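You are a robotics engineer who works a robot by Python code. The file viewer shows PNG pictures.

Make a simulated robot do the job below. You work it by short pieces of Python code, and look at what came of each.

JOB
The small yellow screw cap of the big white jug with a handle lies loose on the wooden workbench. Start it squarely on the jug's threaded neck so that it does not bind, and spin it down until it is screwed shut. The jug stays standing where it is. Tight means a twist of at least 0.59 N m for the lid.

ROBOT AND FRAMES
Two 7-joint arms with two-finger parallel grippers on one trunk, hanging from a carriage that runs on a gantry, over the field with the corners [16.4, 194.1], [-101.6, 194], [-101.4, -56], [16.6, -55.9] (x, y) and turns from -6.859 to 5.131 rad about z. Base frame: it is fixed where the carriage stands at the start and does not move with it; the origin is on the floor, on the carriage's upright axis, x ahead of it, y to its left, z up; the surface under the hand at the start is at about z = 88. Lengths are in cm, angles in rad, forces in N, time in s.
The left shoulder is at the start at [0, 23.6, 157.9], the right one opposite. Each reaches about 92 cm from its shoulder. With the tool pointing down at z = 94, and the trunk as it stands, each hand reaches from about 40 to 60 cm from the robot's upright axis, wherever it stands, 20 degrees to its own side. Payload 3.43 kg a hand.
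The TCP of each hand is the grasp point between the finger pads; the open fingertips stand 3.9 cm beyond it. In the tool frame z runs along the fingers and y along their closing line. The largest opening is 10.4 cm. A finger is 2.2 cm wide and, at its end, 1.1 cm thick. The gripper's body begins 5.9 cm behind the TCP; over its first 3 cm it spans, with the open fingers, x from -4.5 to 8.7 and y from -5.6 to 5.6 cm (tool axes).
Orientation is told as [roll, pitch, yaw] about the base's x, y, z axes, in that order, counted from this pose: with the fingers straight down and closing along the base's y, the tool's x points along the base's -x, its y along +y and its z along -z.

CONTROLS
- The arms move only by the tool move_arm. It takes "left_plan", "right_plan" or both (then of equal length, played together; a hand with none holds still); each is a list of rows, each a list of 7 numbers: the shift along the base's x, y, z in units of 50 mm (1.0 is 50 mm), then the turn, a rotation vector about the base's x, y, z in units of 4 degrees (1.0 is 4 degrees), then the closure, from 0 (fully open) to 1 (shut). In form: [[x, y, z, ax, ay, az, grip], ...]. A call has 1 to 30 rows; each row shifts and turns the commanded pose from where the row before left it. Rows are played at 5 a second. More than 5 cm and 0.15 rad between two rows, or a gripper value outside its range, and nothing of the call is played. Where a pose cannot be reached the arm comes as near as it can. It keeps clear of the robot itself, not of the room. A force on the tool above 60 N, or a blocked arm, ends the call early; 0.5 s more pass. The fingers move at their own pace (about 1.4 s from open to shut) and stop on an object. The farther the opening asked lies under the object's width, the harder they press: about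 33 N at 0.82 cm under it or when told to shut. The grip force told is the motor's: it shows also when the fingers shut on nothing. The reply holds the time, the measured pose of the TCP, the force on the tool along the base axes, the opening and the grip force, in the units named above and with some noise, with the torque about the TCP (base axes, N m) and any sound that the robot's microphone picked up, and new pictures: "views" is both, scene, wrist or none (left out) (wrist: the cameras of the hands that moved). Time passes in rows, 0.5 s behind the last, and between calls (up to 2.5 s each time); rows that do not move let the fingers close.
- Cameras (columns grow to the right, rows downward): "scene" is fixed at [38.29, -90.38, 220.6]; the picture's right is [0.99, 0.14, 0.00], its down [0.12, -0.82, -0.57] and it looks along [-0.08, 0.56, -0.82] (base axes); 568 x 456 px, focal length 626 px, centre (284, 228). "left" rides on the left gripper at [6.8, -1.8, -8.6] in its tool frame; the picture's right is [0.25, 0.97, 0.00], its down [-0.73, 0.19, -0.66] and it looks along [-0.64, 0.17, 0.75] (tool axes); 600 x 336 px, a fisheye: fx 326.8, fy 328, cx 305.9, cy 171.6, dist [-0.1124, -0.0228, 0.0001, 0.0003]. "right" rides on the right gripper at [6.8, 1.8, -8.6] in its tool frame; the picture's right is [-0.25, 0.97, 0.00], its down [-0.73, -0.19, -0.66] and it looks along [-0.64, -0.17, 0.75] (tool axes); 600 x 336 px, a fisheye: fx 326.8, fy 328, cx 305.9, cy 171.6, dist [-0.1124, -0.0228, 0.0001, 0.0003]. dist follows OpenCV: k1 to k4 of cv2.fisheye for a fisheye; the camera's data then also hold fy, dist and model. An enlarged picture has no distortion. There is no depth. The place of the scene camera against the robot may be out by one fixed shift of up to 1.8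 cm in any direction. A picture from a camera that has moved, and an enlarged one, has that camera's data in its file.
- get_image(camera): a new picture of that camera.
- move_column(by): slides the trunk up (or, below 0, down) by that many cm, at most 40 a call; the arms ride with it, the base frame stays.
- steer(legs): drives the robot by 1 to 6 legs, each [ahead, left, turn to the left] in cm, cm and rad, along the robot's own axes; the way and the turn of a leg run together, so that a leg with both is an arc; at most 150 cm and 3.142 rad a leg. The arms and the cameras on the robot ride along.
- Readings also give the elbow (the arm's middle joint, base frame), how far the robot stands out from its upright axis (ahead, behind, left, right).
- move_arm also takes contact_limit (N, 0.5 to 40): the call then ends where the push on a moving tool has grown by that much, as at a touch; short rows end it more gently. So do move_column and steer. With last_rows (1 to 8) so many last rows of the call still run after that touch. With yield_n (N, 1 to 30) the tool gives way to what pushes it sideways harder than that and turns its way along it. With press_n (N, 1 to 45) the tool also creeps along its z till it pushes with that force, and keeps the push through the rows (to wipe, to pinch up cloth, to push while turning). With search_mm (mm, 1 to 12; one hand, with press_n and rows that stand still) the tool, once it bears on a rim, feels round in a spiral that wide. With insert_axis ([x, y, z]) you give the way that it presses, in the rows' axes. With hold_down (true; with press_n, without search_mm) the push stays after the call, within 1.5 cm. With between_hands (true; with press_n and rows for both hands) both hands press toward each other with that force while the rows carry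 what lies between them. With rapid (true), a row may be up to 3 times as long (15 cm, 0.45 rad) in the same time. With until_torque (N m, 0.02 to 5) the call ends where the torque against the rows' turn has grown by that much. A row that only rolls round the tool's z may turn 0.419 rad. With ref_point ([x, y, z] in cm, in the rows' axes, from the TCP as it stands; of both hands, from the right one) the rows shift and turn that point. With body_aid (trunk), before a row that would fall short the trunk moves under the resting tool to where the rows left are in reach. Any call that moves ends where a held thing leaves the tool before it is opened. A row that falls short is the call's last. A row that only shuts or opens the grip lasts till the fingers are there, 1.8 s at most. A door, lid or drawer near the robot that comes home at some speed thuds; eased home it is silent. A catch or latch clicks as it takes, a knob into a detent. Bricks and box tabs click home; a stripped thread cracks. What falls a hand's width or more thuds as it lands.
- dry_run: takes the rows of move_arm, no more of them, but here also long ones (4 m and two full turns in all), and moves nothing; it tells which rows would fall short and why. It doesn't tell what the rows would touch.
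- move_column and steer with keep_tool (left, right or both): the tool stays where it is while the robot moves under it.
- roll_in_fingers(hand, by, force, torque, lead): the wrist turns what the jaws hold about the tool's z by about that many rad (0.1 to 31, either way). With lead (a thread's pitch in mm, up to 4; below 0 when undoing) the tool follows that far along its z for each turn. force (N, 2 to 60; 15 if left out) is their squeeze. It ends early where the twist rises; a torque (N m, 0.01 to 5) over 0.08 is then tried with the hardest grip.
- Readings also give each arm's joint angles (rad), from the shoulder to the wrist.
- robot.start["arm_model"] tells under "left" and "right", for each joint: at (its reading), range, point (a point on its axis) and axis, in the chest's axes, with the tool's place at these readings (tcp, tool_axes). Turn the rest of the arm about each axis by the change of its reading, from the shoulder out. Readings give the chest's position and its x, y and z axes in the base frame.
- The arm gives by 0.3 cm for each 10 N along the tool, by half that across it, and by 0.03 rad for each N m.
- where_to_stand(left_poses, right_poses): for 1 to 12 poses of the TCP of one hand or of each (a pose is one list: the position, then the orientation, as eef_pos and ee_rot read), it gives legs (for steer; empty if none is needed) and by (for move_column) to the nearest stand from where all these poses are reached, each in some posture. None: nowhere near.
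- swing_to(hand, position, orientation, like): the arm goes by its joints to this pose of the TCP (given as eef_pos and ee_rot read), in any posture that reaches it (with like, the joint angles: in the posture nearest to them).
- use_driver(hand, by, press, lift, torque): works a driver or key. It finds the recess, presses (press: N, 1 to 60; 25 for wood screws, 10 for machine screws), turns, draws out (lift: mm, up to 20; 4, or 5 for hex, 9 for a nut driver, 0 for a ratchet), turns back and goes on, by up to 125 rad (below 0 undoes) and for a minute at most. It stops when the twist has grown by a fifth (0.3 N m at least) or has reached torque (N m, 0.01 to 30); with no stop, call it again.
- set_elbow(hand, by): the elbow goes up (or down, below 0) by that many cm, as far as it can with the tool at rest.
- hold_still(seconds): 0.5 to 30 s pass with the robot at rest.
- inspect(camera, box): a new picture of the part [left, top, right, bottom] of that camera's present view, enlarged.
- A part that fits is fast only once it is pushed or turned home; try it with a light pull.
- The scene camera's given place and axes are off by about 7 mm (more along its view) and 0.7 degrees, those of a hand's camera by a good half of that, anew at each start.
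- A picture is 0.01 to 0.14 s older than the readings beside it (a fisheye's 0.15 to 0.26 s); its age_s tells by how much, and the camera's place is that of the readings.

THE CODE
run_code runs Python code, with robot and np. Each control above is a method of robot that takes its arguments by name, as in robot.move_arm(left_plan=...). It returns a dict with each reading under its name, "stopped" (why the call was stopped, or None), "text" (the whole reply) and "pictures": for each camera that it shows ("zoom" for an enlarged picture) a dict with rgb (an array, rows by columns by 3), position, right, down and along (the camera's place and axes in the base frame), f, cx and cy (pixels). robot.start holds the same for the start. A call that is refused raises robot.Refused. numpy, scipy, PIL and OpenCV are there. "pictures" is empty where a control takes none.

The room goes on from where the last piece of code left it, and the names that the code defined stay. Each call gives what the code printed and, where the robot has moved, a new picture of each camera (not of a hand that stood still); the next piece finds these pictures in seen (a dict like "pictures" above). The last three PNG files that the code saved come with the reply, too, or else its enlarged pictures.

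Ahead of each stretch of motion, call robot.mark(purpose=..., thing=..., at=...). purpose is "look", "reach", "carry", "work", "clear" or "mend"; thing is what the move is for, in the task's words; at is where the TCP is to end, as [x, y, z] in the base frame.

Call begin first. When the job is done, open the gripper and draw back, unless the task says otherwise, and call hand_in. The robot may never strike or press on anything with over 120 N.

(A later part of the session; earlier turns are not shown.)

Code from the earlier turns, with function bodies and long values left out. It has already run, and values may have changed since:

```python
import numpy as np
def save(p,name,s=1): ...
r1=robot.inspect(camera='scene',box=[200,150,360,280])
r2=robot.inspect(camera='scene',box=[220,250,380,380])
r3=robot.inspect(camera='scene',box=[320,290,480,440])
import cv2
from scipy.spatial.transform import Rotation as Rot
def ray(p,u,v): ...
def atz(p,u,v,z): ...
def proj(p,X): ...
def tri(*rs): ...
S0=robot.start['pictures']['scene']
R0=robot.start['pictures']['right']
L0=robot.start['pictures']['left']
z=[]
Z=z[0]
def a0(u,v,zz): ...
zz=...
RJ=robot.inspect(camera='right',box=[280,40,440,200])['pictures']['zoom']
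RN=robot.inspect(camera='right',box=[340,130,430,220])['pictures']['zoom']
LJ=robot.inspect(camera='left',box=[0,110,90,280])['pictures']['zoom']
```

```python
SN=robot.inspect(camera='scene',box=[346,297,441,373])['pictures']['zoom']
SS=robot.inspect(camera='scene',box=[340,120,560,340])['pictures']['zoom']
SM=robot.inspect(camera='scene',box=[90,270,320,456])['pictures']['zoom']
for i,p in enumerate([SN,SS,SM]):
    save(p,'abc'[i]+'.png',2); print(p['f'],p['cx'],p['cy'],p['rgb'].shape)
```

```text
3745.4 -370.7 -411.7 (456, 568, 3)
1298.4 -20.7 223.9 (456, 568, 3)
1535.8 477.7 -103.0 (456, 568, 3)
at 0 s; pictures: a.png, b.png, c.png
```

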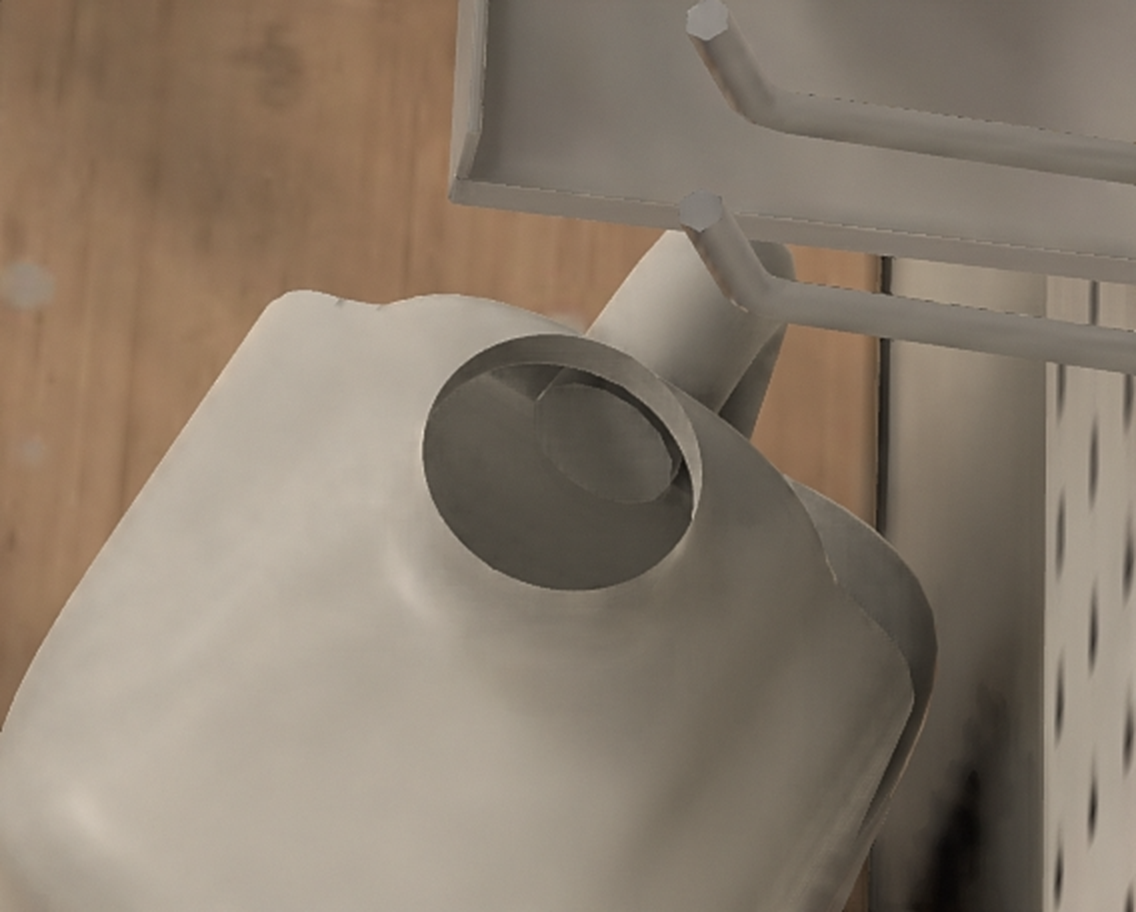

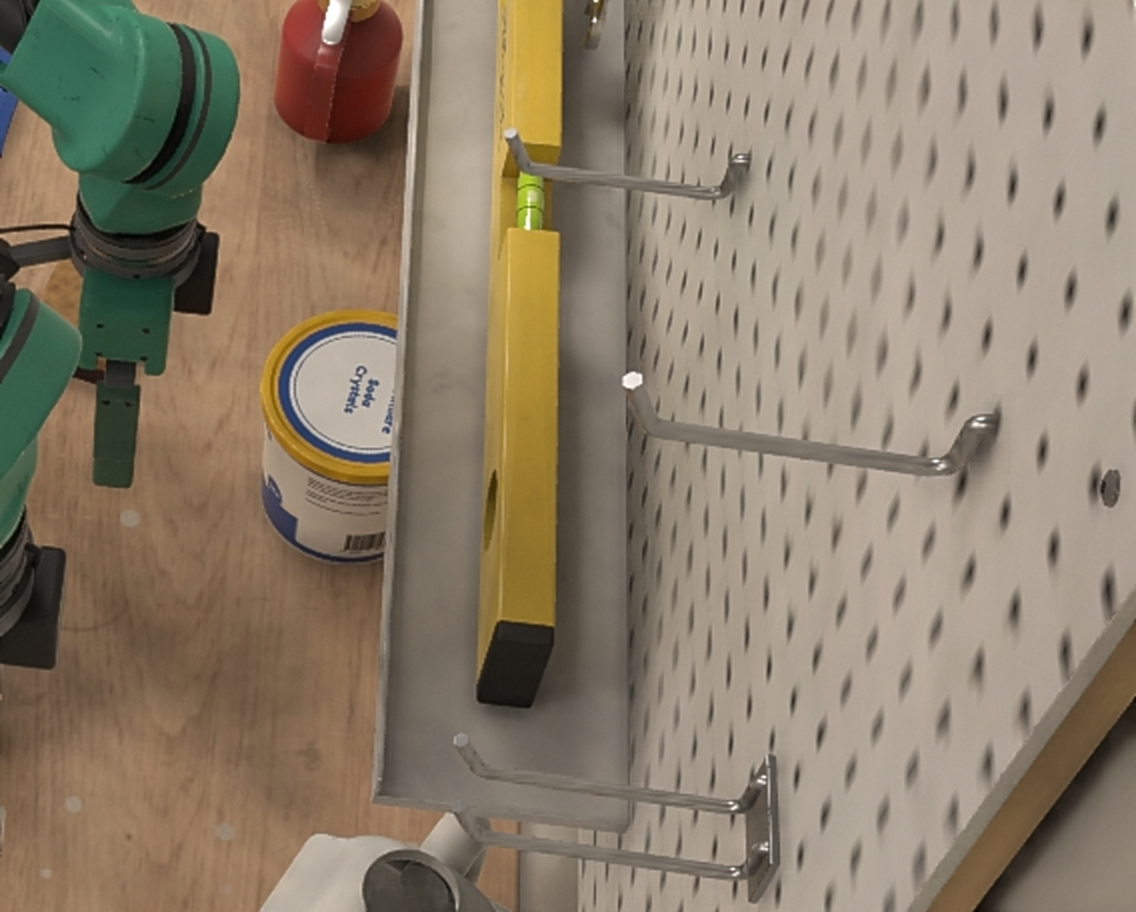

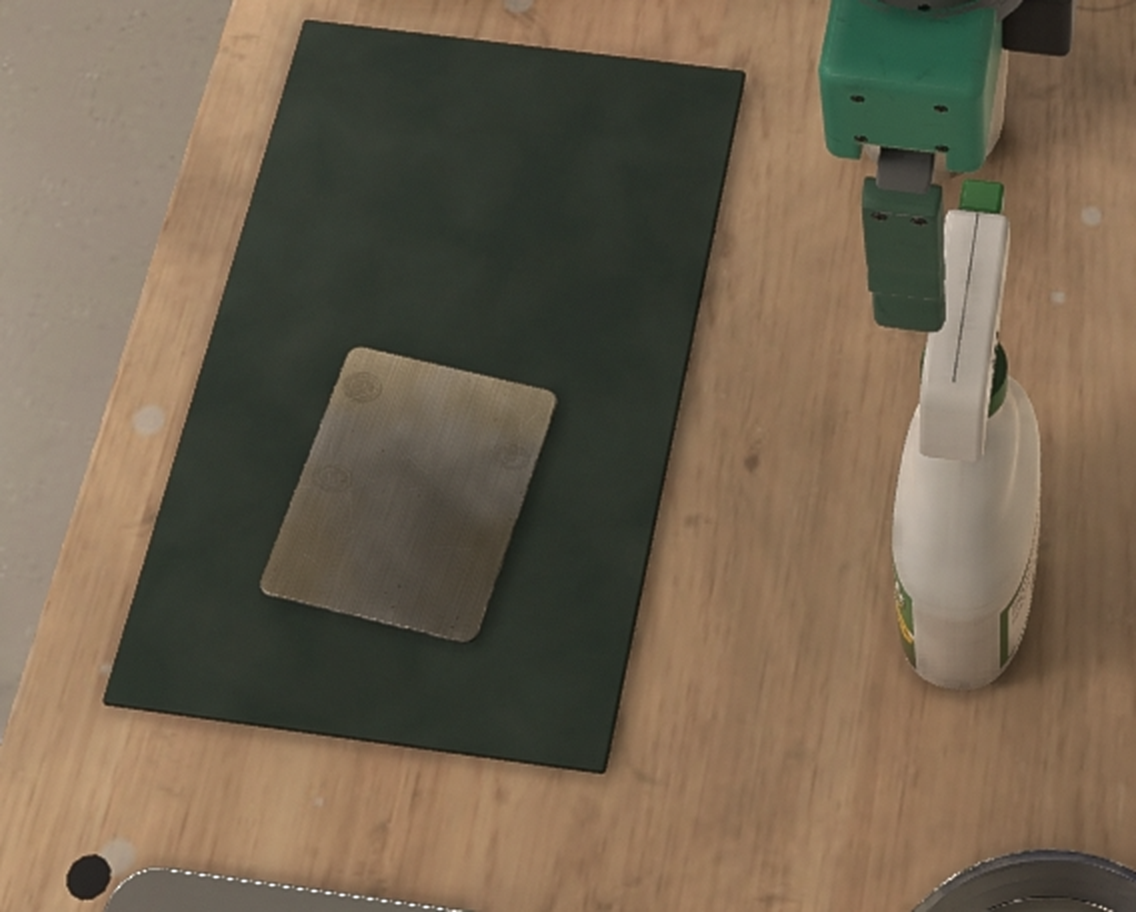

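```python
from scipy.optimize import least_squares
S1=r1['pictures']['zoom'];S2=r2['pictures']['zoom'];S3=r3['pictures']['zoom']
obs=[]  # name, cam, pic, u, v, sigma(rad)
def ob(n,c,p,u,v,s=1,sig=None):
    obs.append((n,c,p,u/s,v/s,sig or max(0.0007,1.0/p['f']*0.6)))
for n,c,p,u,v,s in [
 ('A','L',L0,264.5,51,1),('A','R',z[0],338,617,1.5),('A','S',SS,129,518,2),
 ('B','S',SN,27,284,2),('B','R',RJ,772,8,1.5),('B','L',LJ,217,386,1.5),
 ('C','S',SM,1091,215,2),('C','R',z[0],115,666,1.5),('C','L',LJ,175,287,1.5),
 ('D','S',SM,1059,297,2),('D','R',z[0],68,667,1.5),('D','L',LJ,91,248,1.5),
 ('E','S',SN,33,447,2),('E','R',RJ,663,44,1.5),
 ('F','R',z[0],352,343,1.5),('F','L',LJ,325,188,1.5),
 ('G','R',z[0],304,553,1.5),('G','L',LJ,380,282,1.5),
 ('cloth','L',zz[0],512,603,1.5),('cloth','R',z[0],750,298,1.5),('cloth','S',S1,483,134,1.5),
 ('mat1','S',SM,745,72,2),('mat1','R',z[0],201,347,1.5),
 ('mat2','S',SM,605,772,2),('mat2','R',z[1],372,240,1.5),
 ('H','S',SM,89,876,2),('H','R',z[1],234,30,1.5),
 ('neck','S',SN,562,462,2),('neck','R',RN,317,549,1.5),
 ('bubble','S',SS,530,203,2),('bubble','R',z[1],785,560,1.5),
 ('lf','S',S1,643,460,1.5),('rf','S',SM,907,329,2)]:
    ob(n,c,p,u,v,s)
known={'lf':(np.array([32.85,-2.99-6.2,100.11-3.9]),np.array([.15,.3,.3])),'rf':(np.array([28.58,-42.95-6.2,130.9-3.9]),np.array([.15,.3,.3]))}
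table=set('ABCDEFGH')
def corr(p,x):
    q=dict(p); M=np.stack([p['right'],p['down'],p['along']],1)
    M2=M@Rot.from_rotvec(x[3:6]).as_matrix()
    q['position']=np.array(p['position'])+M@x[:3]; q['right'],q['down'],q['along']=M2.T
    return q
def bundle(verbose=True):
    global CAL,PTS,ZT
    names=sorted({o[0] for o in obs}); ci={'S':0,'L':1,'R':2}
    P0=[known[n][0] if n in known else tri(*[ray(o[2],o[3],o[4]) for o in obs if o[0]==n])[0] for n in names]
    sg=np.array([1.2,1.2,1.5,.012,.012,.012]+[.35,.35,.45,.006,.006,.006]*2)
    def res(x):
        P=x[19:].reshape(-1,3); r=list(x[:18]/sg)+[(x[18]-88)/0.5]
        for n,c,p,u,v,s in obs:
            q=corr(p,x[ci[c]*6:ci[c]*6+6]);o,d=ray(q,u,v);w=P[names.index(n)]-o
            r+=list(np.cross(d,w/np.linalg.norm(w))/s)
        for i,n in enumerate(names):
            if n in table: r.append((P[i,2]-x[18])/0.03)
            if n in known: r+=list((P[i]-known[n][0])/known[n][1])
        return np.array(r)
    s=least_squares(res,np.r_[np.zeros(18),88,np.ravel(P0)],loss='soft_l1',f_scale=2)
    x=s.x; CAL={c:x[i*6:i*6+6] for c,i in ci.items()}; ZT=x[18]; PTS=dict(zip(names,x[19:].reshape(-1,3)))
    sd=np.sqrt(np.diag(np.linalg.inv(s.jac.T@s.jac)))
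    if verbose:
        print('cost',s.cost,'table',ZT,sd[18])
        for c in CAL: print(c,CAL[c][:3],np.degrees(CAL[c][3:]))
        for i,n in enumerate(names): print(n,PTS[n],sd[19+3*i:22+3*i])
bundle()
cS=lambda p:corr(p,CAL['S']);cL=lambda p:corr(p,CAL['L']);cR=lambda p:corr(p,CAL['R'])
```

```text
cost 200.31417774494784 table 88.07422670734262 0.32126617270324836
S [-1.04  0.83  1.7 ] [-0.13 -0.61  0.42]
L [ 0.07 -0.09  0.39] [-0.13 -0.18 -0.09]
R [ 0.05  0.48 -0.03] [-0.16  0.11 -0.1 ]
A [33.77 -5.68 88.07] [0.17 0.28 0.32]
B [ 41.16 -25.59  88.07] [0.2  0.23 0.32]
C [ 32.6  -25.03  88.07] [0.18 0.23 0.32]
D [ 31.58 -29.4   88.08] [0.18 0.23 0.32]
E [ 41.44 -28.92  88.07] [0.2  0.23 0.32]
F [ 24.04 -13.    88.08] [0.33 0.3  0.32]
G [28.33 -9.8  88.07] [0.18 0.27 0.32]
H [ -5.16 -60.94  88.07] [0.41 0.39 0.32]
bubble [ 50.31 -15.65 131.85] [0.27 0.34 0.35]
cloth [22.2  14.92 88.24] [0.24 0.9  0.96]
lf [32.81 -9.11 96.27] [0.13 0.24 0.28]
mat1 [ 15.27 -20.09  88.96] [0.3  0.77 1.56]
mat2 [ 15.18 -53.6   87.51] [0.27 0.34 0.63]
neck [ 48.66 -39.95 113.32] [0.22 0.23 0.3 ]
rf [ 28.57 -49.27 126.95] [0.13 0.23 0.29]
at 0 s; pictures: none, as the robot has not moved
```

```python
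def resid():
    for n,c,p,u,v,s in obs:
        e=proj(corr(p,CAL[c]),PTS[n])[0]-[u,v]
        print(n,c,round(p['f']),e,'mrad',round(1000*np.linalg.norm(e)/p['f'],1))
resid()
```

```text
A L 327 [-0.2  -0.09] mrad 0.7
A R 304 [ 1.06 -0.84] mrad 4.4
A S 1298 [ 0.71 -0.36] mrad 0.6
B S 3745 [1.1  1.06] mrad 0.4
B R 1043 [-0.11 -0.41] mrad 0.4
B L 140 [0.1  1.04] mrad 7.4
C S 1536 [-0.09  0.42] mrad 0.3
C R 304 [ 0.21 -0.23] mrad 1.0
C L 140 [0.08 0.39] mrad 2.8
D S 1536 [-0.57  0.22] mrad 0.4
D R 304 [-0.12 -0.02] mrad 0.4
D L 140 [1.85 1.56] mrad 17.3
E S 3745 [-2.03 -0.3 ] mrad 0.5
E R 1043 [-0.13  0.29] mrad 0.3
F R 304 [-50.22  99.67] mrad 367.5
F L 140 [ 1.72 -6.66] mrad 49.1
G R 304 [ 1.37 -1.33] mrad 6.3
G L 140 [-0.58  0.45] mrad 5.2
cloth L 293 [-0.58  0.32] mrad 2.3
cloth R 304 [1.1  0.01] mrad 3.6
cloth S 2197 [-1.11 -0.15] mrad 0.5
mat1 S 1536 [ 0.64 -0.01] mrad 0.4
mat1 R 304 [-0.19 -0.95] mrad 3.2
mat2 S 1536 [-0.03  0.12] mrad 0.1
mat2 R 140 [-0.03 -0.01] mrad 0.2
H S 1536 [ 0.16 -0.04] mrad 0.1
H R 140 [-1.56 -1.32] mrad 14.6
neck S 3745 [-0.22  0.68] mrad 0.2
neck R 1955 [-0.02 -0.07] mrad 0.0
bubble S 1298 [ 0.01 -0.08] mrad 0.1
bubble R 140 [-0.44 -0.06] mrad 3.1
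lf S 2197 [0.25 0.27] mrad 0.2
rf S 1536 [ 0.04 -0.02] mrad 0.0
at 0 s; pictures: none, as the robot has not moved
```

```python
obs=[o for o in obs if o[0]!='F' and not (o[0]=='D' and o[1]=='L') and o[0]!='H']
bundle()
def atx(p,u,v,x):
    o,d=ray(p,u,v); return o+d*(x-o[0])/d[0]
N=PTS['neck']
print('neck dia S',np.linalg.norm(atz(cS(SN),422/2,450/2,N[2])-atz(cS(SN),703/2,475/2,N[2])))
print('neck dia R',np.linalg.norm(atz(cR(RN),148/1.5,570/1.5,N[2])-atz(cR(RN),485/1.5,530/1.5,N[2])))
print('back edge',atz(cS(SN),880/2,300/2,88),atz(cS(S0),416,450,88),atz(cS(S0),425,15,88),atz(cR(RJ),0,605/1.5,88))
print('front edge',atz(cS(S0),80,450,88),atz(cS(S0),200,70,88))
for X in (55,56,57):
    print('X',X,'shelf back near corner',atx(cS(SS),627/2,832/2,X),'pegboard lower corner',atx(cS(S0),433,450,X),'hook base',atx(cS(SS),765/2,780/2,X),atx(cS(SS),765/2,850/2,X),atx(cS(SS),985/2,420/2,X),atx(cS(SS),740/2,158/2,X))
for Zs in (126,127,128): print('shelf',atz(cS(SS),374/2,802/2,Zs),atz(cS(SS),627/2,832/2,Zs),atz(cS(S0),398,81,Zs),'level bottom',atz(cS(SS),478/2,702/2,Zs),atz(cS(SS),530/2,707/2,Zs))
print('level top',atz(cS(SS),497/2,622/2,132.3),atz(cS(SS),553/2,627/2,132.3))
print('jug base S',[atz(cS(S3),u/1.5,v/1.5,88.5) for u,v in [(150,505),(170,540),(290,615),(330,625),(360,605)]])
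print('jug base R',[atz(cR(RJ),u/1.5,v/1.5,88.5) for u,v in [(165,170),(220,141),(290,147),(550,205),(605,235)]])
print('handle bend',tri(ray(cS(SN),725/2,265/2),ray(cR(RN),700/1.5,400/1.5)))
print('spray',tri(ray(cS(SM),983/2,186/2),ray(cR(R0),372,24)),tri(ray(cS(SM),950/2,395/2),ray(cR(R0),268,44)))
print('cap edge R',[atz(cR(zz[1]),u/1.5,v/1.5,88.05) for u,v in [(745,0),(715,55),(697,100),(697,130),(715,143),(740,135)]])
print('cap edge L',[atz(cL(zz[0]),u/1.5,v/1.5,88.05) for u,v in [(680,0),(665,60),(665,110),(685,140),(720,143)]])
```

```text
cost 6.004460532942338 table 87.97965152022418 0.32285271469591326
S [-1.05  0.63  1.54] [-0.21 -0.6   0.47]
L [-0.03 -0.07  0.49] [-0.03 -0.04 -0.04]
R [ 0.08  0.45 -0.1 ] [-0.15  0.06 -0.07]
A [33.82 -5.7  87.98] [0.18 0.28 0.32]
B [ 41.16 -25.55  87.98] [0.2  0.23 0.32]
C [ 32.61 -25.    87.98] [0.18 0.23 0.32]
D [ 31.59 -29.34  87.98] [0.19 0.23 0.32]
E [ 41.43 -28.88  87.98] [0.2  0.23 0.32]
G [28.37 -9.8  87.98] [0.18 0.27 0.32]
bubble [ 50.35 -15.58 131.85] [0.28 0.34 0.35]
cloth [22.21 15.04 88.08] [0.25 0.91 0.97]
lf [32.83 -9.1  96.27] [0.13 0.24 0.28]
mat1 [ 15.17 -19.86  88.53] [0.31 0.82 1.68]
mat2 [ 15.11 -53.6   87.4 ] [0.28 0.34 0.66]
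neck [ 48.68 -39.93 113.27] [0.22 0.23 0.31]
rf [ 28.55 -49.24 126.97] [0.13 0.23 0.29]
neck dia S 4.257915613810055
neck dia R 4.2058996617208395
back edge [ 57.31 -23.69  88.  ] [ 57.18 -52.55  88.  ] [56.78 87.77 88.  ] [ 56.93 -55.86  88.  ]
front edge [-10.77 -62.    88.  ] [-10.92  52.59  88.  ]
X 55 shelf back near corner [ 55.   -43.74 128.99] pegboard lower corner [ 55.   -61.19 119.32] hook base [ 55.   -52.03 149.45] [ 55.   -54.19 149.17] [ 55.   -53.33 169.97] [ 55.   -27.31 149.06]
X 56 shelf back near corner [ 56.   -41.13 123.93] pegboard lower corner [ 56.   -59.56 113.72] hook base [ 56.   -49.89 145.54] [ 56.   -52.17 145.25] [ 56.   -51.26 167.21] [ 56.   -23.78 145.13]
X 57 shelf back near corner [ 57.   -38.52 118.88] pegboard lower corner [ 57.   -57.93 108.12] hook base [ 57.   -47.75 141.64] [ 57.   -50.15 141.33] [ 57.   -49.19 164.46] [ 57.   -20.25 141.2 ]
shelf [ 45.71 -42.22 126.  ] [ 55.59 -42.19 126.  ] [ 45.77  13.15 126.  ] level bottom [ 49.65 -37.16 126.  ] [ 51.73 -37.11 126.  ]
shelf [ 45.62 -42.73 127.  ] [ 55.39 -42.71 127.  ] [ 45.68  12.04 127.  ] level bottom [ 49.51 -37.73 127.  ] [ 51.57 -37.68 127.  ]
shelf [ 45.53 -43.25 128.  ] [ 55.2  -43.22 128.  ] [ 45.58  10.92 128.  ] level bottom [ 49.38 -38.3  128.  ] [ 51.42 -38.25 128.  ]
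level top [ 49.42 -37.14 132.3 ] [ 51.55 -37.08 132.3 ]
jug base S [array([ 40.83, -44.68,  88.5 ]), array([ 41.9, -46.2,  88.5]), array([ 47.6 , -48.89,  88.5 ]), array([ 49.42, -49.1 ,  88.5 ]), array([ 50.72, -48.  ,  88.5 ])]
jug base R [array([ 41.14, -45.06,  88.5 ]), array([ 40.67, -43.09,  88.5 ]), array([ 41.44, -40.92,  88.5 ]), array([ 45.53, -32.85,  88.5 ]), array([ 47.05, -31.13,  88.5 ])]
handle bend (array([ 51.58, -34.12, 108.9 ]), [0.0981866502582743, 0.09818665025826065])
spray (array([ 29.4 , -37.64, 114.84]), [0.048286812281356346, 0.04828681228133767]) (array([ 29.29, -46.18, 114.77]), [0.036937291568691806, 0.03693729156869196])
cap edge R [array([10.86,  7.63, 88.05]), array([12.04,  7.37, 88.05]), array([13.14,  7.45, 88.05]), array([14.06,  8.08, 88.05]), array([14.7 ,  9.24, 88.05]), array([14.75, 10.26, 88.05])]
cap edge L [array([13.55,  7.79, 88.05]), array([14.07,  8.27, 88.05]), array([14.46,  8.98, 88.05]), array([14.59,  9.89, 88.05]), array([14.4 , 10.74, 88.05])]
at 0 s; pictures: none, as the robot has not moved
```

```python
RS=robot.inspect(camera='right',box=[535,170,590,280])['pictures']['zoom']
SG=robot.inspect(camera='scene',box=[205,215,330,345])['pictures']['zoom']
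SL=robot.inspect(camera='scene',box=[270,150,370,240])['pictures']['zoom']
save(RS,'a.png',1.5);save(SG,'b.png',2);save(SL,'c.png',2)
for p in (RS,SG,SL): print(p['f'],p['cx'],p['cy'])
d=robot.dry_run(right_plan=[[-1,1,0,0,0,0,0]]*3)
print(d.keys());print(d['text'])
```

```text
278.6 2.4 2.4
2197.3 341.9 45.6
3173.9 101.6 395.2
dict_keys(['stopped', 'text', 'right hand would fall short', 'pictures'])
right hand would fall short: row 1, 2, 3 (row 1: joint 2, 6 at its end (1 is at the shoulder); short by 2.2 cm and 0.0 rad; no clear posture reaches the last pose from here; with body_aid the robot looks for a place from which the rows are in reach)
at 0 s; pictures: scene, a.png, b.png, c.png
```

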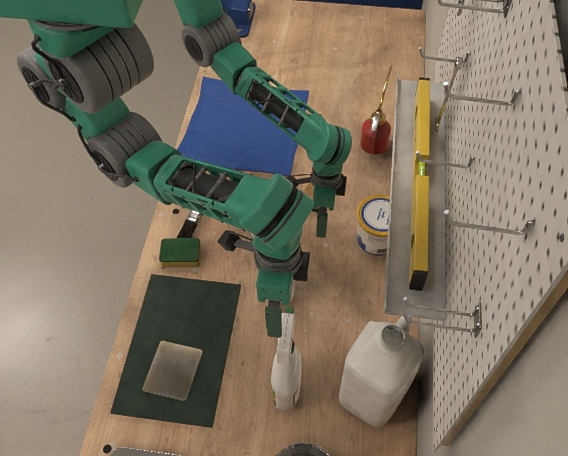

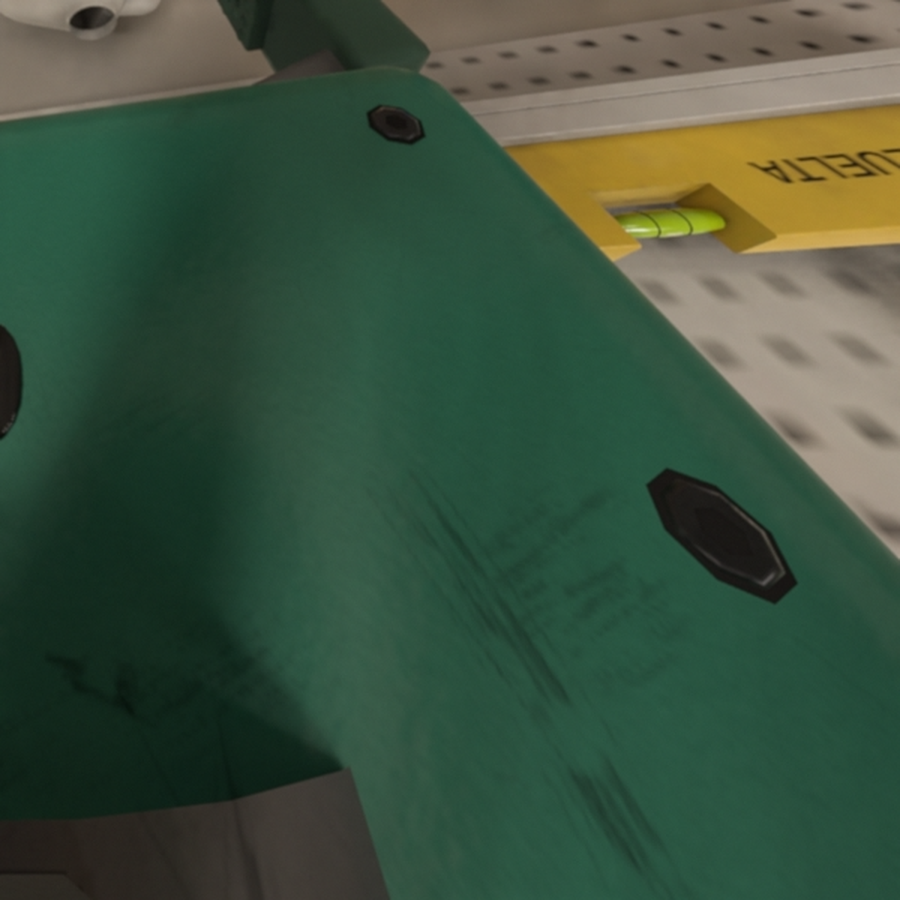

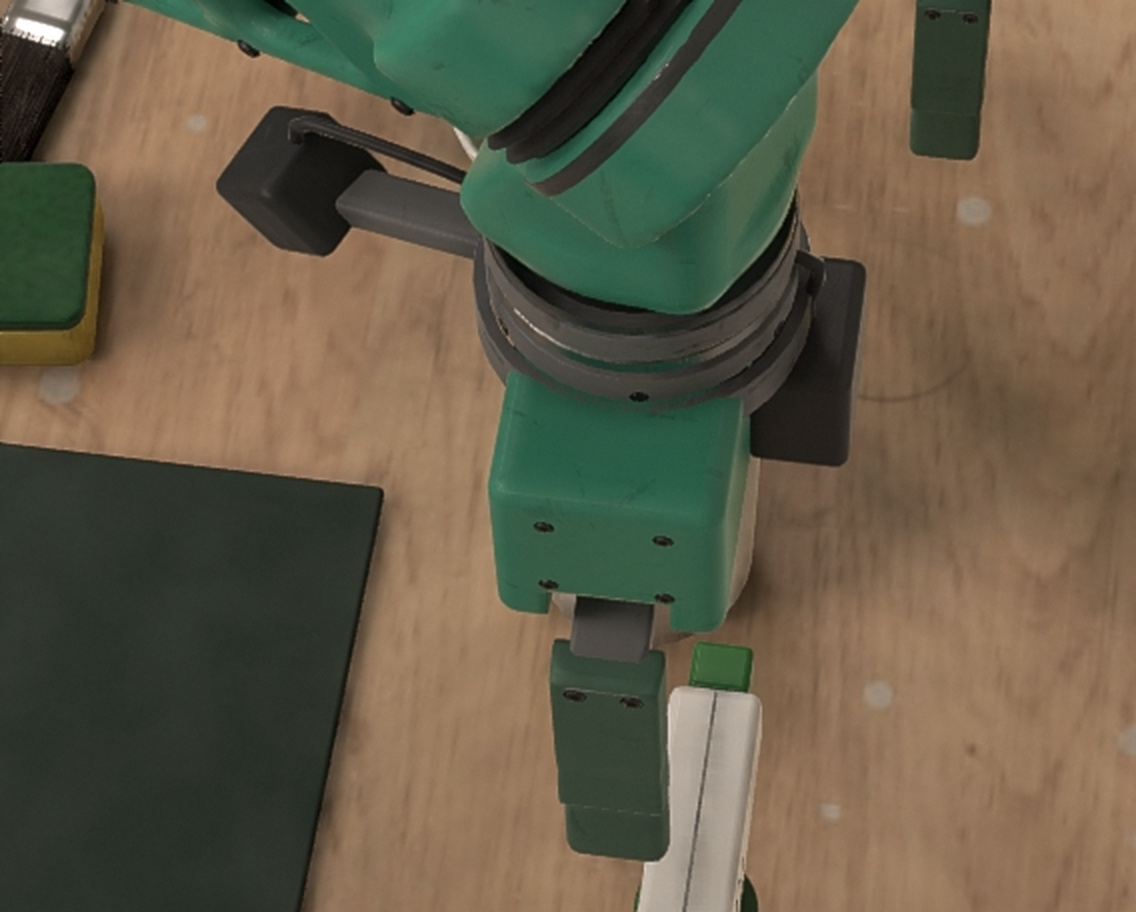

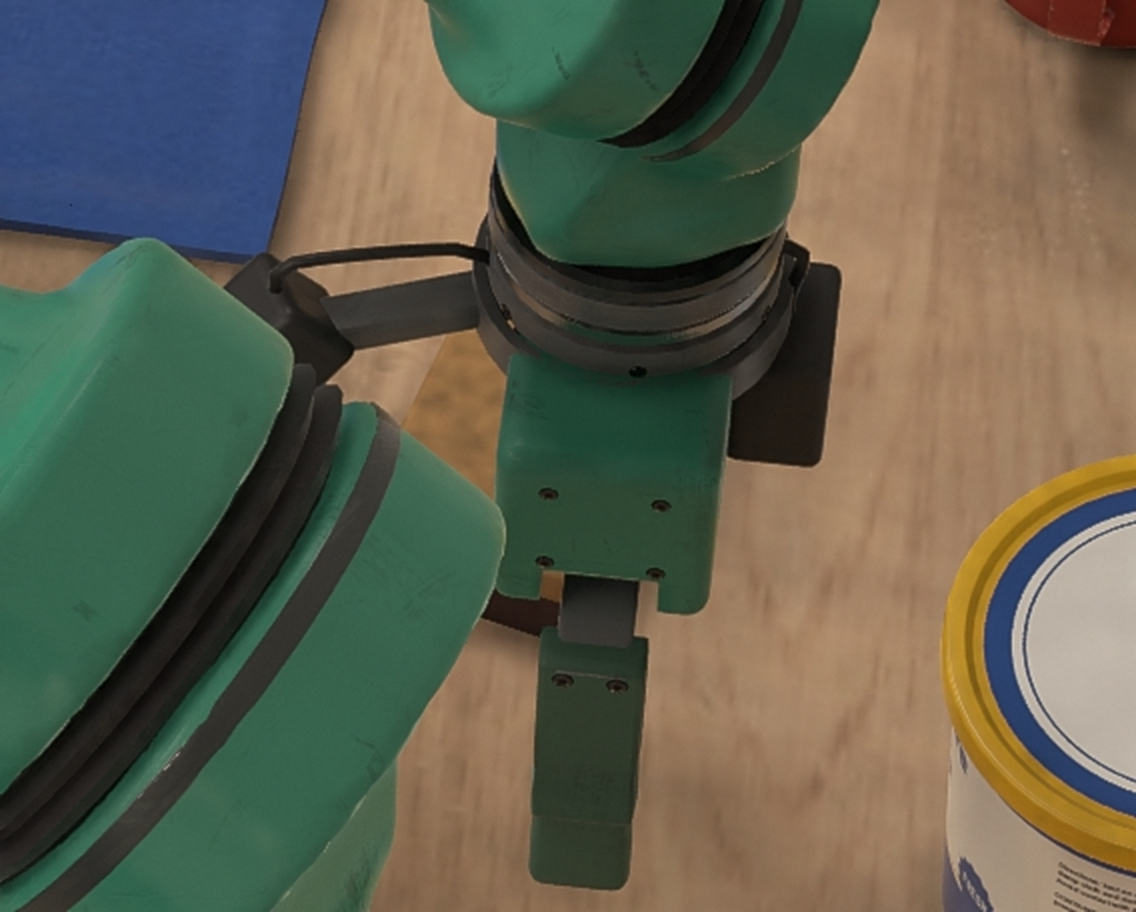

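```python
def aty(p,u,v,y):
    o,d=ray(p,u,v); return o+d*(y-o[1])/d[1]
print('bubble',tri(ray(cR(RS),672/1.5,223/1.5),ray(cS(SS),530/2,203/2)))
print('lip bottom',[atx(cR(RS),u/1.5,v/1.5,45.7) for u,v in [(470,100),(899,43),(0,113),(240,82)]])
print('lip line',[atx(cR(RS),u/1.5,v/1.5,45.7) for u,v in [(480,116),(899,62)]])
print('lip top',[atx(cR(RS),u/1.5,v/1.5,45.7) for u,v in [(495,135),(899,92)]])
print('pegboard bottom',[atx(cR(RS),u/1.5,v/1.5,55.5) for u,v in [(430,50),(800,0)]])
tR=np.array([28.58,-42.95,130.9]); tL=np.array([32.85,-2.99,100.11])
def both(a,b):
    o1,d1=ray(cS(SG),a[0]/2,a[1]/2);o2,d2=ray(cS(SL),b[0]/2,b[1]/2)
    return tri((o1-tR,d1),(o2-tL,d2))
print('box low corner',both((846,465),(818,466)),'box top far',both((865,262),(840,266)))
print('body low corner',both((722,630),(705,613)),'screw',both((663,541),(661,506)))
for yy in (-1,-2,-3): print(yy,aty(cS(SG),846/2,465/2,tR[1]+yy)-tR, aty(cS(SG),865/2,262/2,tR[1]-yy)-tR)
print('cam',[aty(cS(SG),u/2,v/2,tR[1]+yy)-tR for u,v,yy in [(217,187,1.5),(275,247,.6),(325,254,.3),(270,108,3),(385,165,2.5)]])
print('box from right cam (left hand)',[atx(cR(z[0]),u/1.5,v/1.5,tL[0]+4.5)-tL for u,v in [(553,697),(615,707),(680,690)]])
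AM=robot.start['arm_model']
def fk(h,q):
    m=AM[h]; Rm=np.eye(3); t=np.zeros(3); P=[];A=[]
    for i in range(7):
        p=np.array(m['point'][i]);a=np.array(m['axis'][i]);a=a/np.linalg.norm(a)
        P.append(Rm@p+t);A.append(Rm@a)
        Ri=Rot.from_rotvec(a*(q[i]-m['at'][i])).as_matrix()
        t=t+Rm@(p-Ri@p);Rm=Rm@Ri
    return Rm@np.array(m['tcp'])+t,Rm@np.array(m['tool_axes']).T,np.array(P),np.array(A)
def toolR(az,tilt):
    az,tilt=np.radians([az,tilt]); b=np.array([np.cos(az)*np.cos(tilt),np.sin(az)*np.cos(tilt),np.sin(tilt)])
    zt=-b; yt=np.array([np.sin(az),-np.cos(az),0]); return np.stack([np.cross(yt,zt),yt,zt],1)
R00=np.diag([-1.,1,-1])
print(toolR(180,90))
def rpy(Rm): return Rot.from_matrix(Rm@R00.T).as_euler('xyz')
def Rof(e): return Rot.from_euler('xyz',e).as_matrix()@R00
def ik(h,p,Rm,base,q0,it=60):
    Rb=Rot.from_euler('z',base[3]).as_matrix(); p=Rb.T@(p-np.array(base[:3]));Rm=Rb.T@Rm
    rg=np.array(AM[h]['range']);q=np.array(q0,float)
    for _ in range(it):
        t,Rc,P,A=fk(h,q); e=np.r_[(p-t)/30,Rot.from_matrix(Rm@Rc.T).as_rotvec()]
        if np.linalg.norm(e)<1e-3: break
        J=np.r_[np.cross(A,t-P).T/30,A.T]
        for k in range(2):
            dq=J.T@np.linalg.solve(J@J.T+1e-3*np.eye(6),e)
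            bad=((q<=rg[:,0]+1e-6)&(dq<0))|((q>=rg[:,1]-1e-6)&(dq>0))
            if not bad.any(): break
            J[:,bad]=0
        q=np.clip(q+dq*min(1,0.3/np.abs(dq).max()),rg[:,0],rg[:,1])
    t,Rc,P,A=fk(h,q)
    return q,np.linalg.norm(e),P@Rb.T+np.array(base[:3])
```

```text
bubble (array([ 50.34, -15.54, 131.84]), [0.03857036366609284, 0.0385703636661051])
lip bottom [array([ 45.7 , -22.07, 126.84]), array([ 45.7 ,  -5.04, 126.81]), array([ 45.7 , -47.55, 123.28]), array([ 45.7 , -32.14, 123.67])]
lip line [array([ 45.7 , -22.31, 127.78]), array([ 45.7 ,  -6.13, 127.71])]
lip top [array([ 45.7 , -22.46, 128.83]), array([ 45.7 ,  -7.75, 129.04])]
pegboard bottom [array([ 55.5 , -13.53, 116.58]), array([ 55.5 ,   9.71, 117.07])]
box low corner (array([ 4.42, -1.8 ,  7.31]), [0.08736003824308766, 0.08736003824308812]) box top far (array([ 4.41,  1.16, 10.65]), [0.07840594068042595, 0.07840594068042463])
body low corner (array([ 2.33, -5.72,  6.79]), [0.08241540917157635, 0.08241540917156874]) screw (array([ 1.21, -5.94, 10.76]), [0.07933853782880582, 0.07933853782880489])
-1 [ 4.43 -1.    5.83] [ 4.5   1.   10.86]
-2 [ 4.52 -2.    7.61] [4.41 2.   9.26]
-3 [ 4.61 -3.    9.39] [4.33 3.   7.66]
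cam [array([-9.37,  1.5 , 10.12]), array([-8.  ,  0.6 ,  9.44]), array([-6.83,  0.3 ,  9.88]), array([-8.43,  3.  , 11.09]), array([-5.93,  2.5 , 10.15])]
box from right cam (left hand) [array([ 4.5 , -1.15,  6.72]), array([ 4.5 , -0.96,  9.94]), array([4.5 , 2.25, 9.74])]
[[-1.  0.  0.]
 [ 0.  1. -0.]
 [-0.  0. -1.]]
at 0 s; pictures: none, as the robot has not moved
```

```python
GO=2.7
def pose(G,az,tilt,go=GO):
    Rm=toolR(az,tilt); return np.array(G,float)-go*Rm[:,2],Rm
qR0=np.array(robot.start['right_joint angles']);qL0=np.array(robot.start['left_joint angles'])
def margin(h,q):
    rg=np.array(AM[h]['range']); return np.minimum(q-rg[:,0],rg[:,1]-q).min()
def follow(h,poses,base,q,verbose=True):
    out=[]
    for i,(p,Rm) in enumerate(poses):
        b=base[i] if np.ndim(base)==2 else base
        q,e,P=ik(h,p,Rm,b,q); out.append((q,e,P))
        if verbose: print(p,q,round(e,3),'elbow',P[3],'wrist',P[5])
    return out
def interp(a,b,n):
    rv=Rot.from_matrix(b[1]@a[1].T).as_rotvec()
    return [(a[0]+(b[0]-a[0])*s,Rot.from_rotvec(rv*s).as_matrix()@a[1]) for s in np.linspace(0,1,n+1)[1:]]
CAP=np.array([12.3,9.7,89.6])
for az in (215,235,255):
    print('pickup az',az)
    o=follow('right',interp((tR,R00),pose(CAP+[0,0,12],az,40,8),6)+interp(pose(CAP+[0,0,12],az,40,8),pose(CAP,az,40),2),[0,0,157.9,0],qR0)
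def pl(pr): return [*map(float,pr[0]),*map(float,rpy(pr[1]))]
NG=np.array([48.7,-39.9,114]);HG=np.array([51.7,-33.9,105.5])
print(robot.where_to_stand(right_poses=[pl(pose(CAP,235,40))])['text'])
print(robot.where_to_stand(right_poses=[pl(pose(NG,a,40)) for a in (255,225,195,160)],left_poses=[pl(pose(HG,120,20))]*4)['text'])
```

```text
pickup az 215
[ 25.03 -34.76 126.87] [ 0.51 -0.96  0.98  2.08  2.16  2.65  1.49] 0.0 elbow [ -8.09 -19.09 132.56] wrist [ 22.07 -35.85 148.09]
[ 21.48 -26.57 122.85] [ 0.33 -0.98  0.36  2.56  2.62  2.11  1.95] 0.0 elbow [-18.84 -17.1  133.66] wrist [ 15.74 -29.01 143.37]
[ 17.93 -18.38 118.82] [-0.11 -1.15  0.23  2.57  2.86  1.5   2.51] 0.081 elbow [-25.26 -26.44 138.59] wrist [ 12.33 -22.2  137.49]
[ 14.38 -10.19 114.79] [-0.59 -1.15  0.02  2.57  2.86  1.02  3.  ] 0.137 elbow [-23.14 -38.92 141.  ] wrist [  7.56 -18.58 132.29]
[ 10.83  -2.   110.77] [-0.75 -0.95 -0.25  2.57  2.86  0.76  3.  ] 0.409 elbow [-19.62 -41.94 139.15] wrist [  6.73 -17.29 127.74]
[  7.28   6.18 106.74] [-0.97 -0.63 -0.45  2.46  2.86  0.67  3.  ] 0.549 elbow [-12.42 -41.59 133.77] wrist [  8.22 -11.68 123.22]
[ 8.94  7.35 99.04] [-0.97 -0.49 -0.45  2.19  2.86  0.48  3.  ] 0.593 elbow [-10.55 -38.81 131.11] wrist [  9.08 -10.47 115.5 ]
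[10.61  8.51 91.34] [-0.98 -0.34 -0.45  1.87  2.86  0.29  3.  ] 0.655 elbow [ -7.84 -35.25 128.52] wrist [  9.85  -8.94 107.85]
pickup az 235
[ 25.28 -35.01 126.87] [ 0.53 -0.98  1.05  2.01  2.16  2.68  1.4 ] 0.001 elbow [ -7.45 -19.25 133.03] wrist [ 22.55 -36.72 148.1 ]
[ 21.98 -27.07 122.85] [ 0.41 -0.98  0.47  2.46  2.61  2.23  1.72] 0.0 elbow [-16.61 -16.46 133.  ] wrist [ 16.84 -30.82 143.34]
[ 18.68 -19.14 118.82] [-0.   -1.15  0.29  2.57  2.86  1.69  2.18] 0.081 elbow [-24.58 -23.64 137.93] wrist [ 13.24 -23.56 139.26]
[ 15.38 -11.2  114.79] [-0.74 -1.15  0.02  2.57  2.86  1.    3.  ] 0.065 elbow [-20.63 -42.26 141.07] wrist [  6.64 -17.58 132.16]
[ 12.08  -3.26 110.77] [-0.91 -0.95 -0.23  2.53  2.86  0.73  3.  ] 0.199 elbow [-16.31 -44.6  138.77] wrist [  5.74 -16.19 127.01]
[  8.78   4.68 106.74] [-1.11 -0.82 -0.07  2.24  2.86  0.57  3.  ] 0.298 elbow [ -9.79 -43.39 133.83] wrist [  6.11 -11.24 121.75]
[ 9.95  6.34 99.04] [-1.11 -0.67 -0.07  1.96  2.86  0.41  3.  ] 0.359 elbow [ -8.18 -39.96 130.85] wrist [  7.    -9.59 114.14]
[11.11  8.01 91.34] [-1.11 -0.51 -0.07  1.64  2.86  0.23  3.  ] 0.439 elbow [ -5.95 -35.7  128.15] wrist [  7.74  -7.84 106.51]
pickup az 255
[ 25.6  -35.16 126.87] [ 0.54 -1.    1.12  1.94  2.16  2.7   1.32] 0.0 elbow [ -6.83 -19.5  133.61] wrist [ 23.19 -37.44 148.07]
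[ 22.62 -27.37 122.85] [ 0.44 -1.    0.62  2.33  2.57  2.36  1.51] 0.0 elbow [-14.45 -16.71 132.7 ] wrist [ 18.36 -32.32 143.28]
[ 19.65 -19.58 118.82] [ 0.24 -0.93  0.16  2.57  2.86  2.04  1.65] 0.053 elbow [-20.82 -18.38 133.97] wrist [ 15.59 -27.49 138.83]
[ 16.67 -11.8  114.79] [-0.76 -1.15  0.08  2.57  2.86  1.11  2.8 ] 0.2 elbow [-19.66 -42.41 140.35] wrist [  7.23 -16.67 133.54]
[ 13.69  -4.01 110.77] [-1.12 -0.94 -0.23  2.52  2.86  0.72  3.  ] 0.164 elbow [-11.61 -47.43 138.65] wrist [  4.13 -15.11 126.81]
[ 10.71   3.78 106.74] [-1.3  -0.75 -0.25  2.3   2.86  0.51  3.  ] 0.165 elbow [ -6.   -45.23 134.05] wrist [  3.45 -11.16 120.58]
[11.24  5.74 99.04] [-1.29 -0.48 -0.45  2.11  2.86  0.35  3.  ] 0.238 elbow [ -5.03 -41.19 130.98] wrist [  4.09  -9.28 112.8 ]
[11.76  7.7  91.34] [-1.27 -0.3  -0.45  1.77  2.86  0.17  3.  ] 0.317 elbow [ -3.86 -36.09 128.09] wrist [  4.98  -7.45 104.99]
legs: []
by: 0.0
legs: [[7.5, -7.5, 0.0]]
by: -10.0
at 0 s; pictures: scene
```

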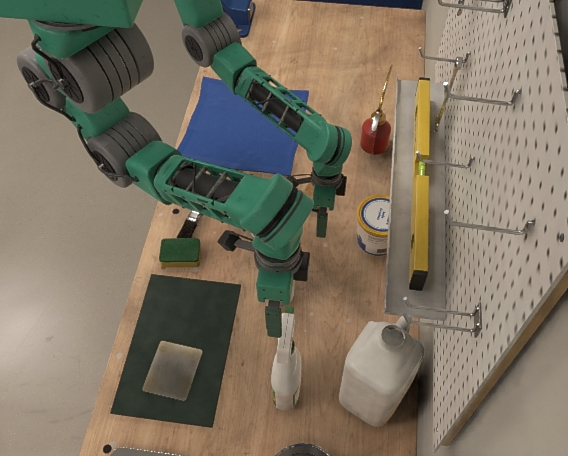

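```python
def wrap(a): return (a+np.pi)%(2*np.pi)-np.pi
GEO={}
for h in ('left','right'):
    t,Rm,P,A=fk(h,np.zeros(7)); GEO[h]=(t,Rm,P,A); print(h,t,'\n',Rm,'\n',P,'\n',A)
```

```text
left [ -0.01  23.59 -91.45] 
 [[-1. -0. -0.]
 [-0.  1. -0.]
 [ 0. -0. -1.]] 
 [[  0.    23.59  10.28]
 [  0.    23.59  -0.  ]
 [ -0.    23.6  -16.17]
 [  3.75  23.59 -32.33]
 [ -0.    23.59 -44.39]
 [ -0.01  23.59 -70.  ]
 [ -0.01  23.59 -77.  ]] 
 [[ 0.    0.    1.  ]
 [ 0.   -1.    0.  ]
 [ 0.   -1.    0.  ]
 [ 0.   -1.   -0.  ]
 [ 0.    0.    1.  ]
 [ 0.   -0.87  0.5 ]
 [ 0.    0.    1.  ]]
right [  0.01 -23.59 -91.44] 
 [[-1.  0.  0.]
 [ 0.  1.  0.]
 [-0.  0. -1.]] 
 [[  0.   -23.59  10.28]
 [  0.   -23.59   0.  ]
 [  0.   -23.59 -16.17]
 [  3.76 -23.59 -32.33]
 [  0.01 -23.59 -44.38]
 [  0.   -23.59 -69.99]
 [  0.01 -23.59 -76.99]] 
 [[ 0.    0.   -1.  ]
 [-0.   -1.    0.  ]
 [-0.   -1.   -0.  ]
 [-0.   -1.   -0.  ]
 [ 0.    0.   -1.  ]
 [-0.   -0.87 -0.5 ]
 [ 0.    0.   -1.  ]]
at 0 s; pictures: none, as the robot has not moved
```

```python
def rz(a): c,s=np.cos(a),np.sin(a); return np.array([[c,-s,0],[s,c,0],[0,0,1.]])
def ry(a): c,s=np.cos(a),np.sin(a); return np.array([[c,0,s],[0,1,0],[-s,0,c]])
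RG=np.array(AM['left']['range'])
def aik(h,p,Rm,base,phi,sg):
    Rb=rz(base[3]); p=Rb.T@(p-np.array(base[:3]));Rm=Rb.T@Rm
    if h=='right':
        M=np.diag([1,-1,1.]); p=M@p; Rm=M@Rm@M
    W=p-21.45*Rm[:,2]-[0,23.59,0]; q1=np.arctan2(W[1],W[0]); r=np.hypot(W[0],W[1])
    f=ry(-phi)@np.array([-3.75,0,-37.67]); E=np.array([r-f[0],W[2]-f[2]])
    l1=16.17;l2=np.hypot(3.75,16.16);a2=np.arctan2(3.75,16.16)
    c=(E@E-l1*l1-l2*l2)/(2*l1*l2)
    if abs(c)>1: return None
    b=np.arccos(c); q3=b-a2; q2=np.arctan2(E[0],-E[1])-np.arctan2(l2*np.sin(b),l1+l2*np.cos(b)); q4=phi-q2-q3
    X=(rz(q1)@ry(-phi)).T@Rm@R00.T; v=X[:,2]
    c6=(v[2]-.25)/.75
    if abs(c6)>1: return None
    q6=sg*np.arccos(c6); R6=Rot.from_rotvec(q6*np.array([0,-np.sqrt(.75),.5])).as_matrix()
    q5=wrap(np.arctan2(v[1],v[0])-np.arctan2(R6[1,2],R6[0,2])); Y=(rz(q5)@R6).T@X; q7=np.arctan2(Y[1,0],Y[0,0])
    return np.array([q1,q2,q3,q4,q5,q6,q7])
print(aik('right',tR,R00,[0,0,157.9,0],qR0[1:4].sum(),1),qR0)
print(aik('left',tL,R00,[0,0,157.9,0],qL0[1:4].sum(),-1),qL0)
def sols(h,pr,base,sg):
    o=[]
    for phi in np.arange(0,2.4,0.02):
        q=aik(h,*pr,base,phi,sg)
        if q is not None and margin(h,q)>0: o.append(q)
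    return o
def best(h,pr,base,sg):
    o=sols(h,pr,base,sg)
    return max(o,key=lambda q:margin(h,q)) if o else None
for base in ([0,0,157.9,0],[-15,10,157.9,0],[-25,20,157.9,0],[-25,20,150,0]):
    for az in (200,220,240,255):
        print(base,az,best('right',pose(CAP,az,40),base,-1),best('right',pose(CAP,az,40),base,1))
for base in ([0,-20,157.9,0],[-5,-20,157.9,0],[0,-15,150,0],[0,-30,150,0]):
    print(base,'left',best('left',pose(HG,120,20),base,-1),best('left',pose(HG,120,20),base,1))
    for az in (255,230,205,180,155):
        print('   ',az,best('right',pose(NG,az,40),base,-1),best('right',pose(NG,az,40),base,1))
```

```text
[ 0.6  -0.96  1.6   1.41  1.85  2.86  1.25] [ 0.6  -0.96  1.61  1.41  1.85  2.86  1.25]
[-0.68 -0.09  0.25  1.38  0.59 -1.87  1.28] [-0.68 -0.08  0.23  1.39  0.59 -1.87  1.28]
[0, 0, 157.9, 0] 200 [-1.76 -0.63  1.27  0.17 -0.79 -1.18  2.47] [-1.76 -0.63  1.27  0.17  1.71  1.18 -1.32]
[0, 0, 157.9, 0] 220 [-1.66 -0.88  1.36  0.28 -1.16 -0.81  2.27] [-1.66 -0.88  1.36  0.28  1.56  0.81 -1.29]
[0, 0, 157.9, 0] 240 [-1.4  -0.65  0.29  1.37 -0.96 -0.36  1.34] [-1.4  -0.65  0.29  1.37  2.01  0.36 -1.98]
[0, 0, 157.9, 0] 255 [-1.12 -0.65  0.25  1.4   0.88 -0.23 -0.88] [-1.12 -0.65  0.25  1.4  -2.37  0.23  2.14]
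[-15, 10, 157.9, 0] 200 [-1.04 -0.6   0.29  1.33 -0.94 -0.67  1.7 ] [-1.04 -0.6   0.29  1.33  1.85  0.67 -1.78]
[-15, 10, 157.9, 0] 220 [-0.71 -0.65  0.27  1.38 -0.06 -0.15  0.15] [-0.71 -0.93  0.92  0.88  2.09  0.02 -2.08]
[-15, 10, 157.9, 0] 240 [-0.38 -0.6   0.28  1.34  1.28 -0.64 -1.35] [-0.38 -0.6   0.28  1.34 -2.19  0.64  1.46]
[-15, 10, 157.9, 0] 255 [-0.24 -0.46  0.18  1.33  1.33 -1.03 -1.43] [-0.24 -0.59  0.49  1.12 -2.33  1.01  1.12]
[-25, 20, 157.9, 0] 200 [-0.34 -0.53  0.23  1.35  0.11 -0.19 -0.02] [-0.34 -0.85  1.03  0.7  -2.22  0.01  2.21]
[-25, 20, 157.9, 0] 220 [-0.06 -0.46  0.18  1.33  1.22 -0.64 -1.26] [-0.06 -0.54  0.36  1.22 -2.22  0.63  1.52]
[-25, 20, 157.9, 0] 240 [ 0.1  -0.4   0.39  1.08  1.34 -1.1  -1.45] [ 0.1  -0.58  0.92  0.6  -2.29  1.03  0.98]
[-25, 20, 157.9, 0] 255 [ 0.14 -0.26  0.4   0.92  1.37 -1.38 -1.52] [ 0.14 -0.39  0.87  0.46 -2.48  1.29  0.76]
[-25, 20, 150, 0] 200 [-0.34 -0.65  0.2   1.68  0.13 -0.43  0.07] None
[-25, 20, 150, 0] 220 [-0.06 -0.6   0.22  1.64  1.03 -0.78 -0.94] [-0.06 -0.75  0.53  1.44 -2.48  0.75  1.75]
[-25, 20, 150, 0] 240 [ 0.1  -0.44  0.21  1.54  1.27 -1.26 -1.16] [ 0.1  -0.77  0.91  1.04 -2.49  1.18  1.19]
[-25, 20, 150, 0] 255 [ 0.14 -0.38  0.37  1.31  1.36 -1.56 -1.25] [ 0.14 -0.72  1.33  0.44 -2.56  1.38  0.84]
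[0, -20, 157.9, 0] left [-0.42 -0.03  0.41  0.9   1.55 -0.7  -1.4 ] [-0.42 -0.03  0.41  0.9  -1.95  0.7   1.38]
    255 [ 0.31 -0.23  0.81  1.06  1.55 -2.03 -0.87] [ 0.31 -0.41  1.59  0.2  -2.83  1.79  0.83]
    230 [ 0.28 -0.31  0.43  1.63  1.29 -1.64 -0.67] [ 0.28 -0.81  1.44  0.86 -2.7   1.43  1.39]
    205 [ 0.13 -0.46  0.32  1.87  0.83 -1.19 -0.35] [ 0.13 -1.05  1.39  1.16 -2.79  0.94  2.06]
    180 [-0.12 -0.47  0.24  1.97  0.15 -1.02  0.43] None
    155 [-0.35 -0.43  0.38  1.79 -0.27 -1.33  1.25] [-0.35 -0.68  0.83  1.5   2.13  1.25 -2.56]
[-5, -20, 157.9, 0] left [-0.37  0.22  0.26  0.76  1.62 -0.74 -1.47] [-0.37  0.22  0.26  0.76 -1.9   0.74  1.29]
    255 [ 0.28  0.01  0.66  0.95  1.52 -1.98 -0.9 ] [ 0.28 -0.12  1.37  0.13 -2.81  1.76  0.87]
    230 [ 0.25 -0.19  0.48  1.43  1.26 -1.59 -0.68] [ 0.25 -0.57  1.44  0.62 -2.69  1.38  1.41]
    205 [ 0.11 -0.35  0.42  1.67  0.81 -1.18 -0.33] [ 0.11 -0.9   1.56  0.8  -2.76  0.89  2.06]
    180 [-0.1  -0.4   0.41  1.73  0.17 -1.02  0.41] [-0.1  -0.17 -0.04  1.98  2.75  1.07  2.98]
    155 [-0.3  -0.3   0.42  1.62 -0.25 -1.3   1.2 ] [-0.3  -0.67  1.18  1.08  2.16  1.14 -2.5 ]
[0, -15, 150, 0] left [-0.51 -0.07  0.52  1.03  1.23 -0.67 -1.01] [-0.51 -0.17  0.8   0.8  -2.16  0.64  1.7 ]
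    255 [ 0.41 -0.26  1.08  0.94  1.71 -2.27 -0.7 ] None
    230 [ 0.4  -0.24  0.47  1.71  1.45 -1.94 -0.47] [ 0.4  -0.82  1.58  0.9  -2.81  1.68  1.33]
    205 [ 0.28 -0.46  0.48  1.93  0.99 -1.49 -0.26] [ 0.28 -1.13  1.55  1.24 -2.84  1.2   1.94]
    180 [ 0.04 -0.59  0.51  1.99  0.38 -1.23  0.29] [ 0.04 -0.29 -0.    2.28  2.81  1.31  2.73]
    155 [-0.2  -0.48  0.46  1.95 -0.09 -1.45  1.05] [-0.2  -0.91  1.16  1.52  2.24  1.27 -2.78]
[0, -30, 150, 0] left [-0.19 -0.23  0.47  1.29  1.44 -1.03 -1.06] [-0.19 -0.43  0.95  0.9  -2.17  0.99  1.41]
    255 [ 0.09 -0.28  0.81  1.33  1.52 -2.   -0.58] [ 0.09 -0.62  1.63  0.61 -2.83  1.78  1.16]
    230 [ 0.01 -0.36  0.51  1.79  1.13 -1.61 -0.35] [ 0.01 -0.98  1.59  1.05 -2.8   1.33  1.75]
    205 [-0.18 -0.48  0.46  1.96  0.58 -1.29  0.09] None
    180 [-0.43 -0.46  0.48  1.93  0.02 -1.34  0.82] [-0.43 -1.02  1.37  1.37  2.44  1.09 -2.9 ]
    155 [-0.59 -0.3   0.5   1.75 -0.2  -1.72  1.47] [-0.59 -0.69  1.21  1.26  1.93  1.57 -2.56]
at 0 s; pictures: none, as the robot has not moved
```

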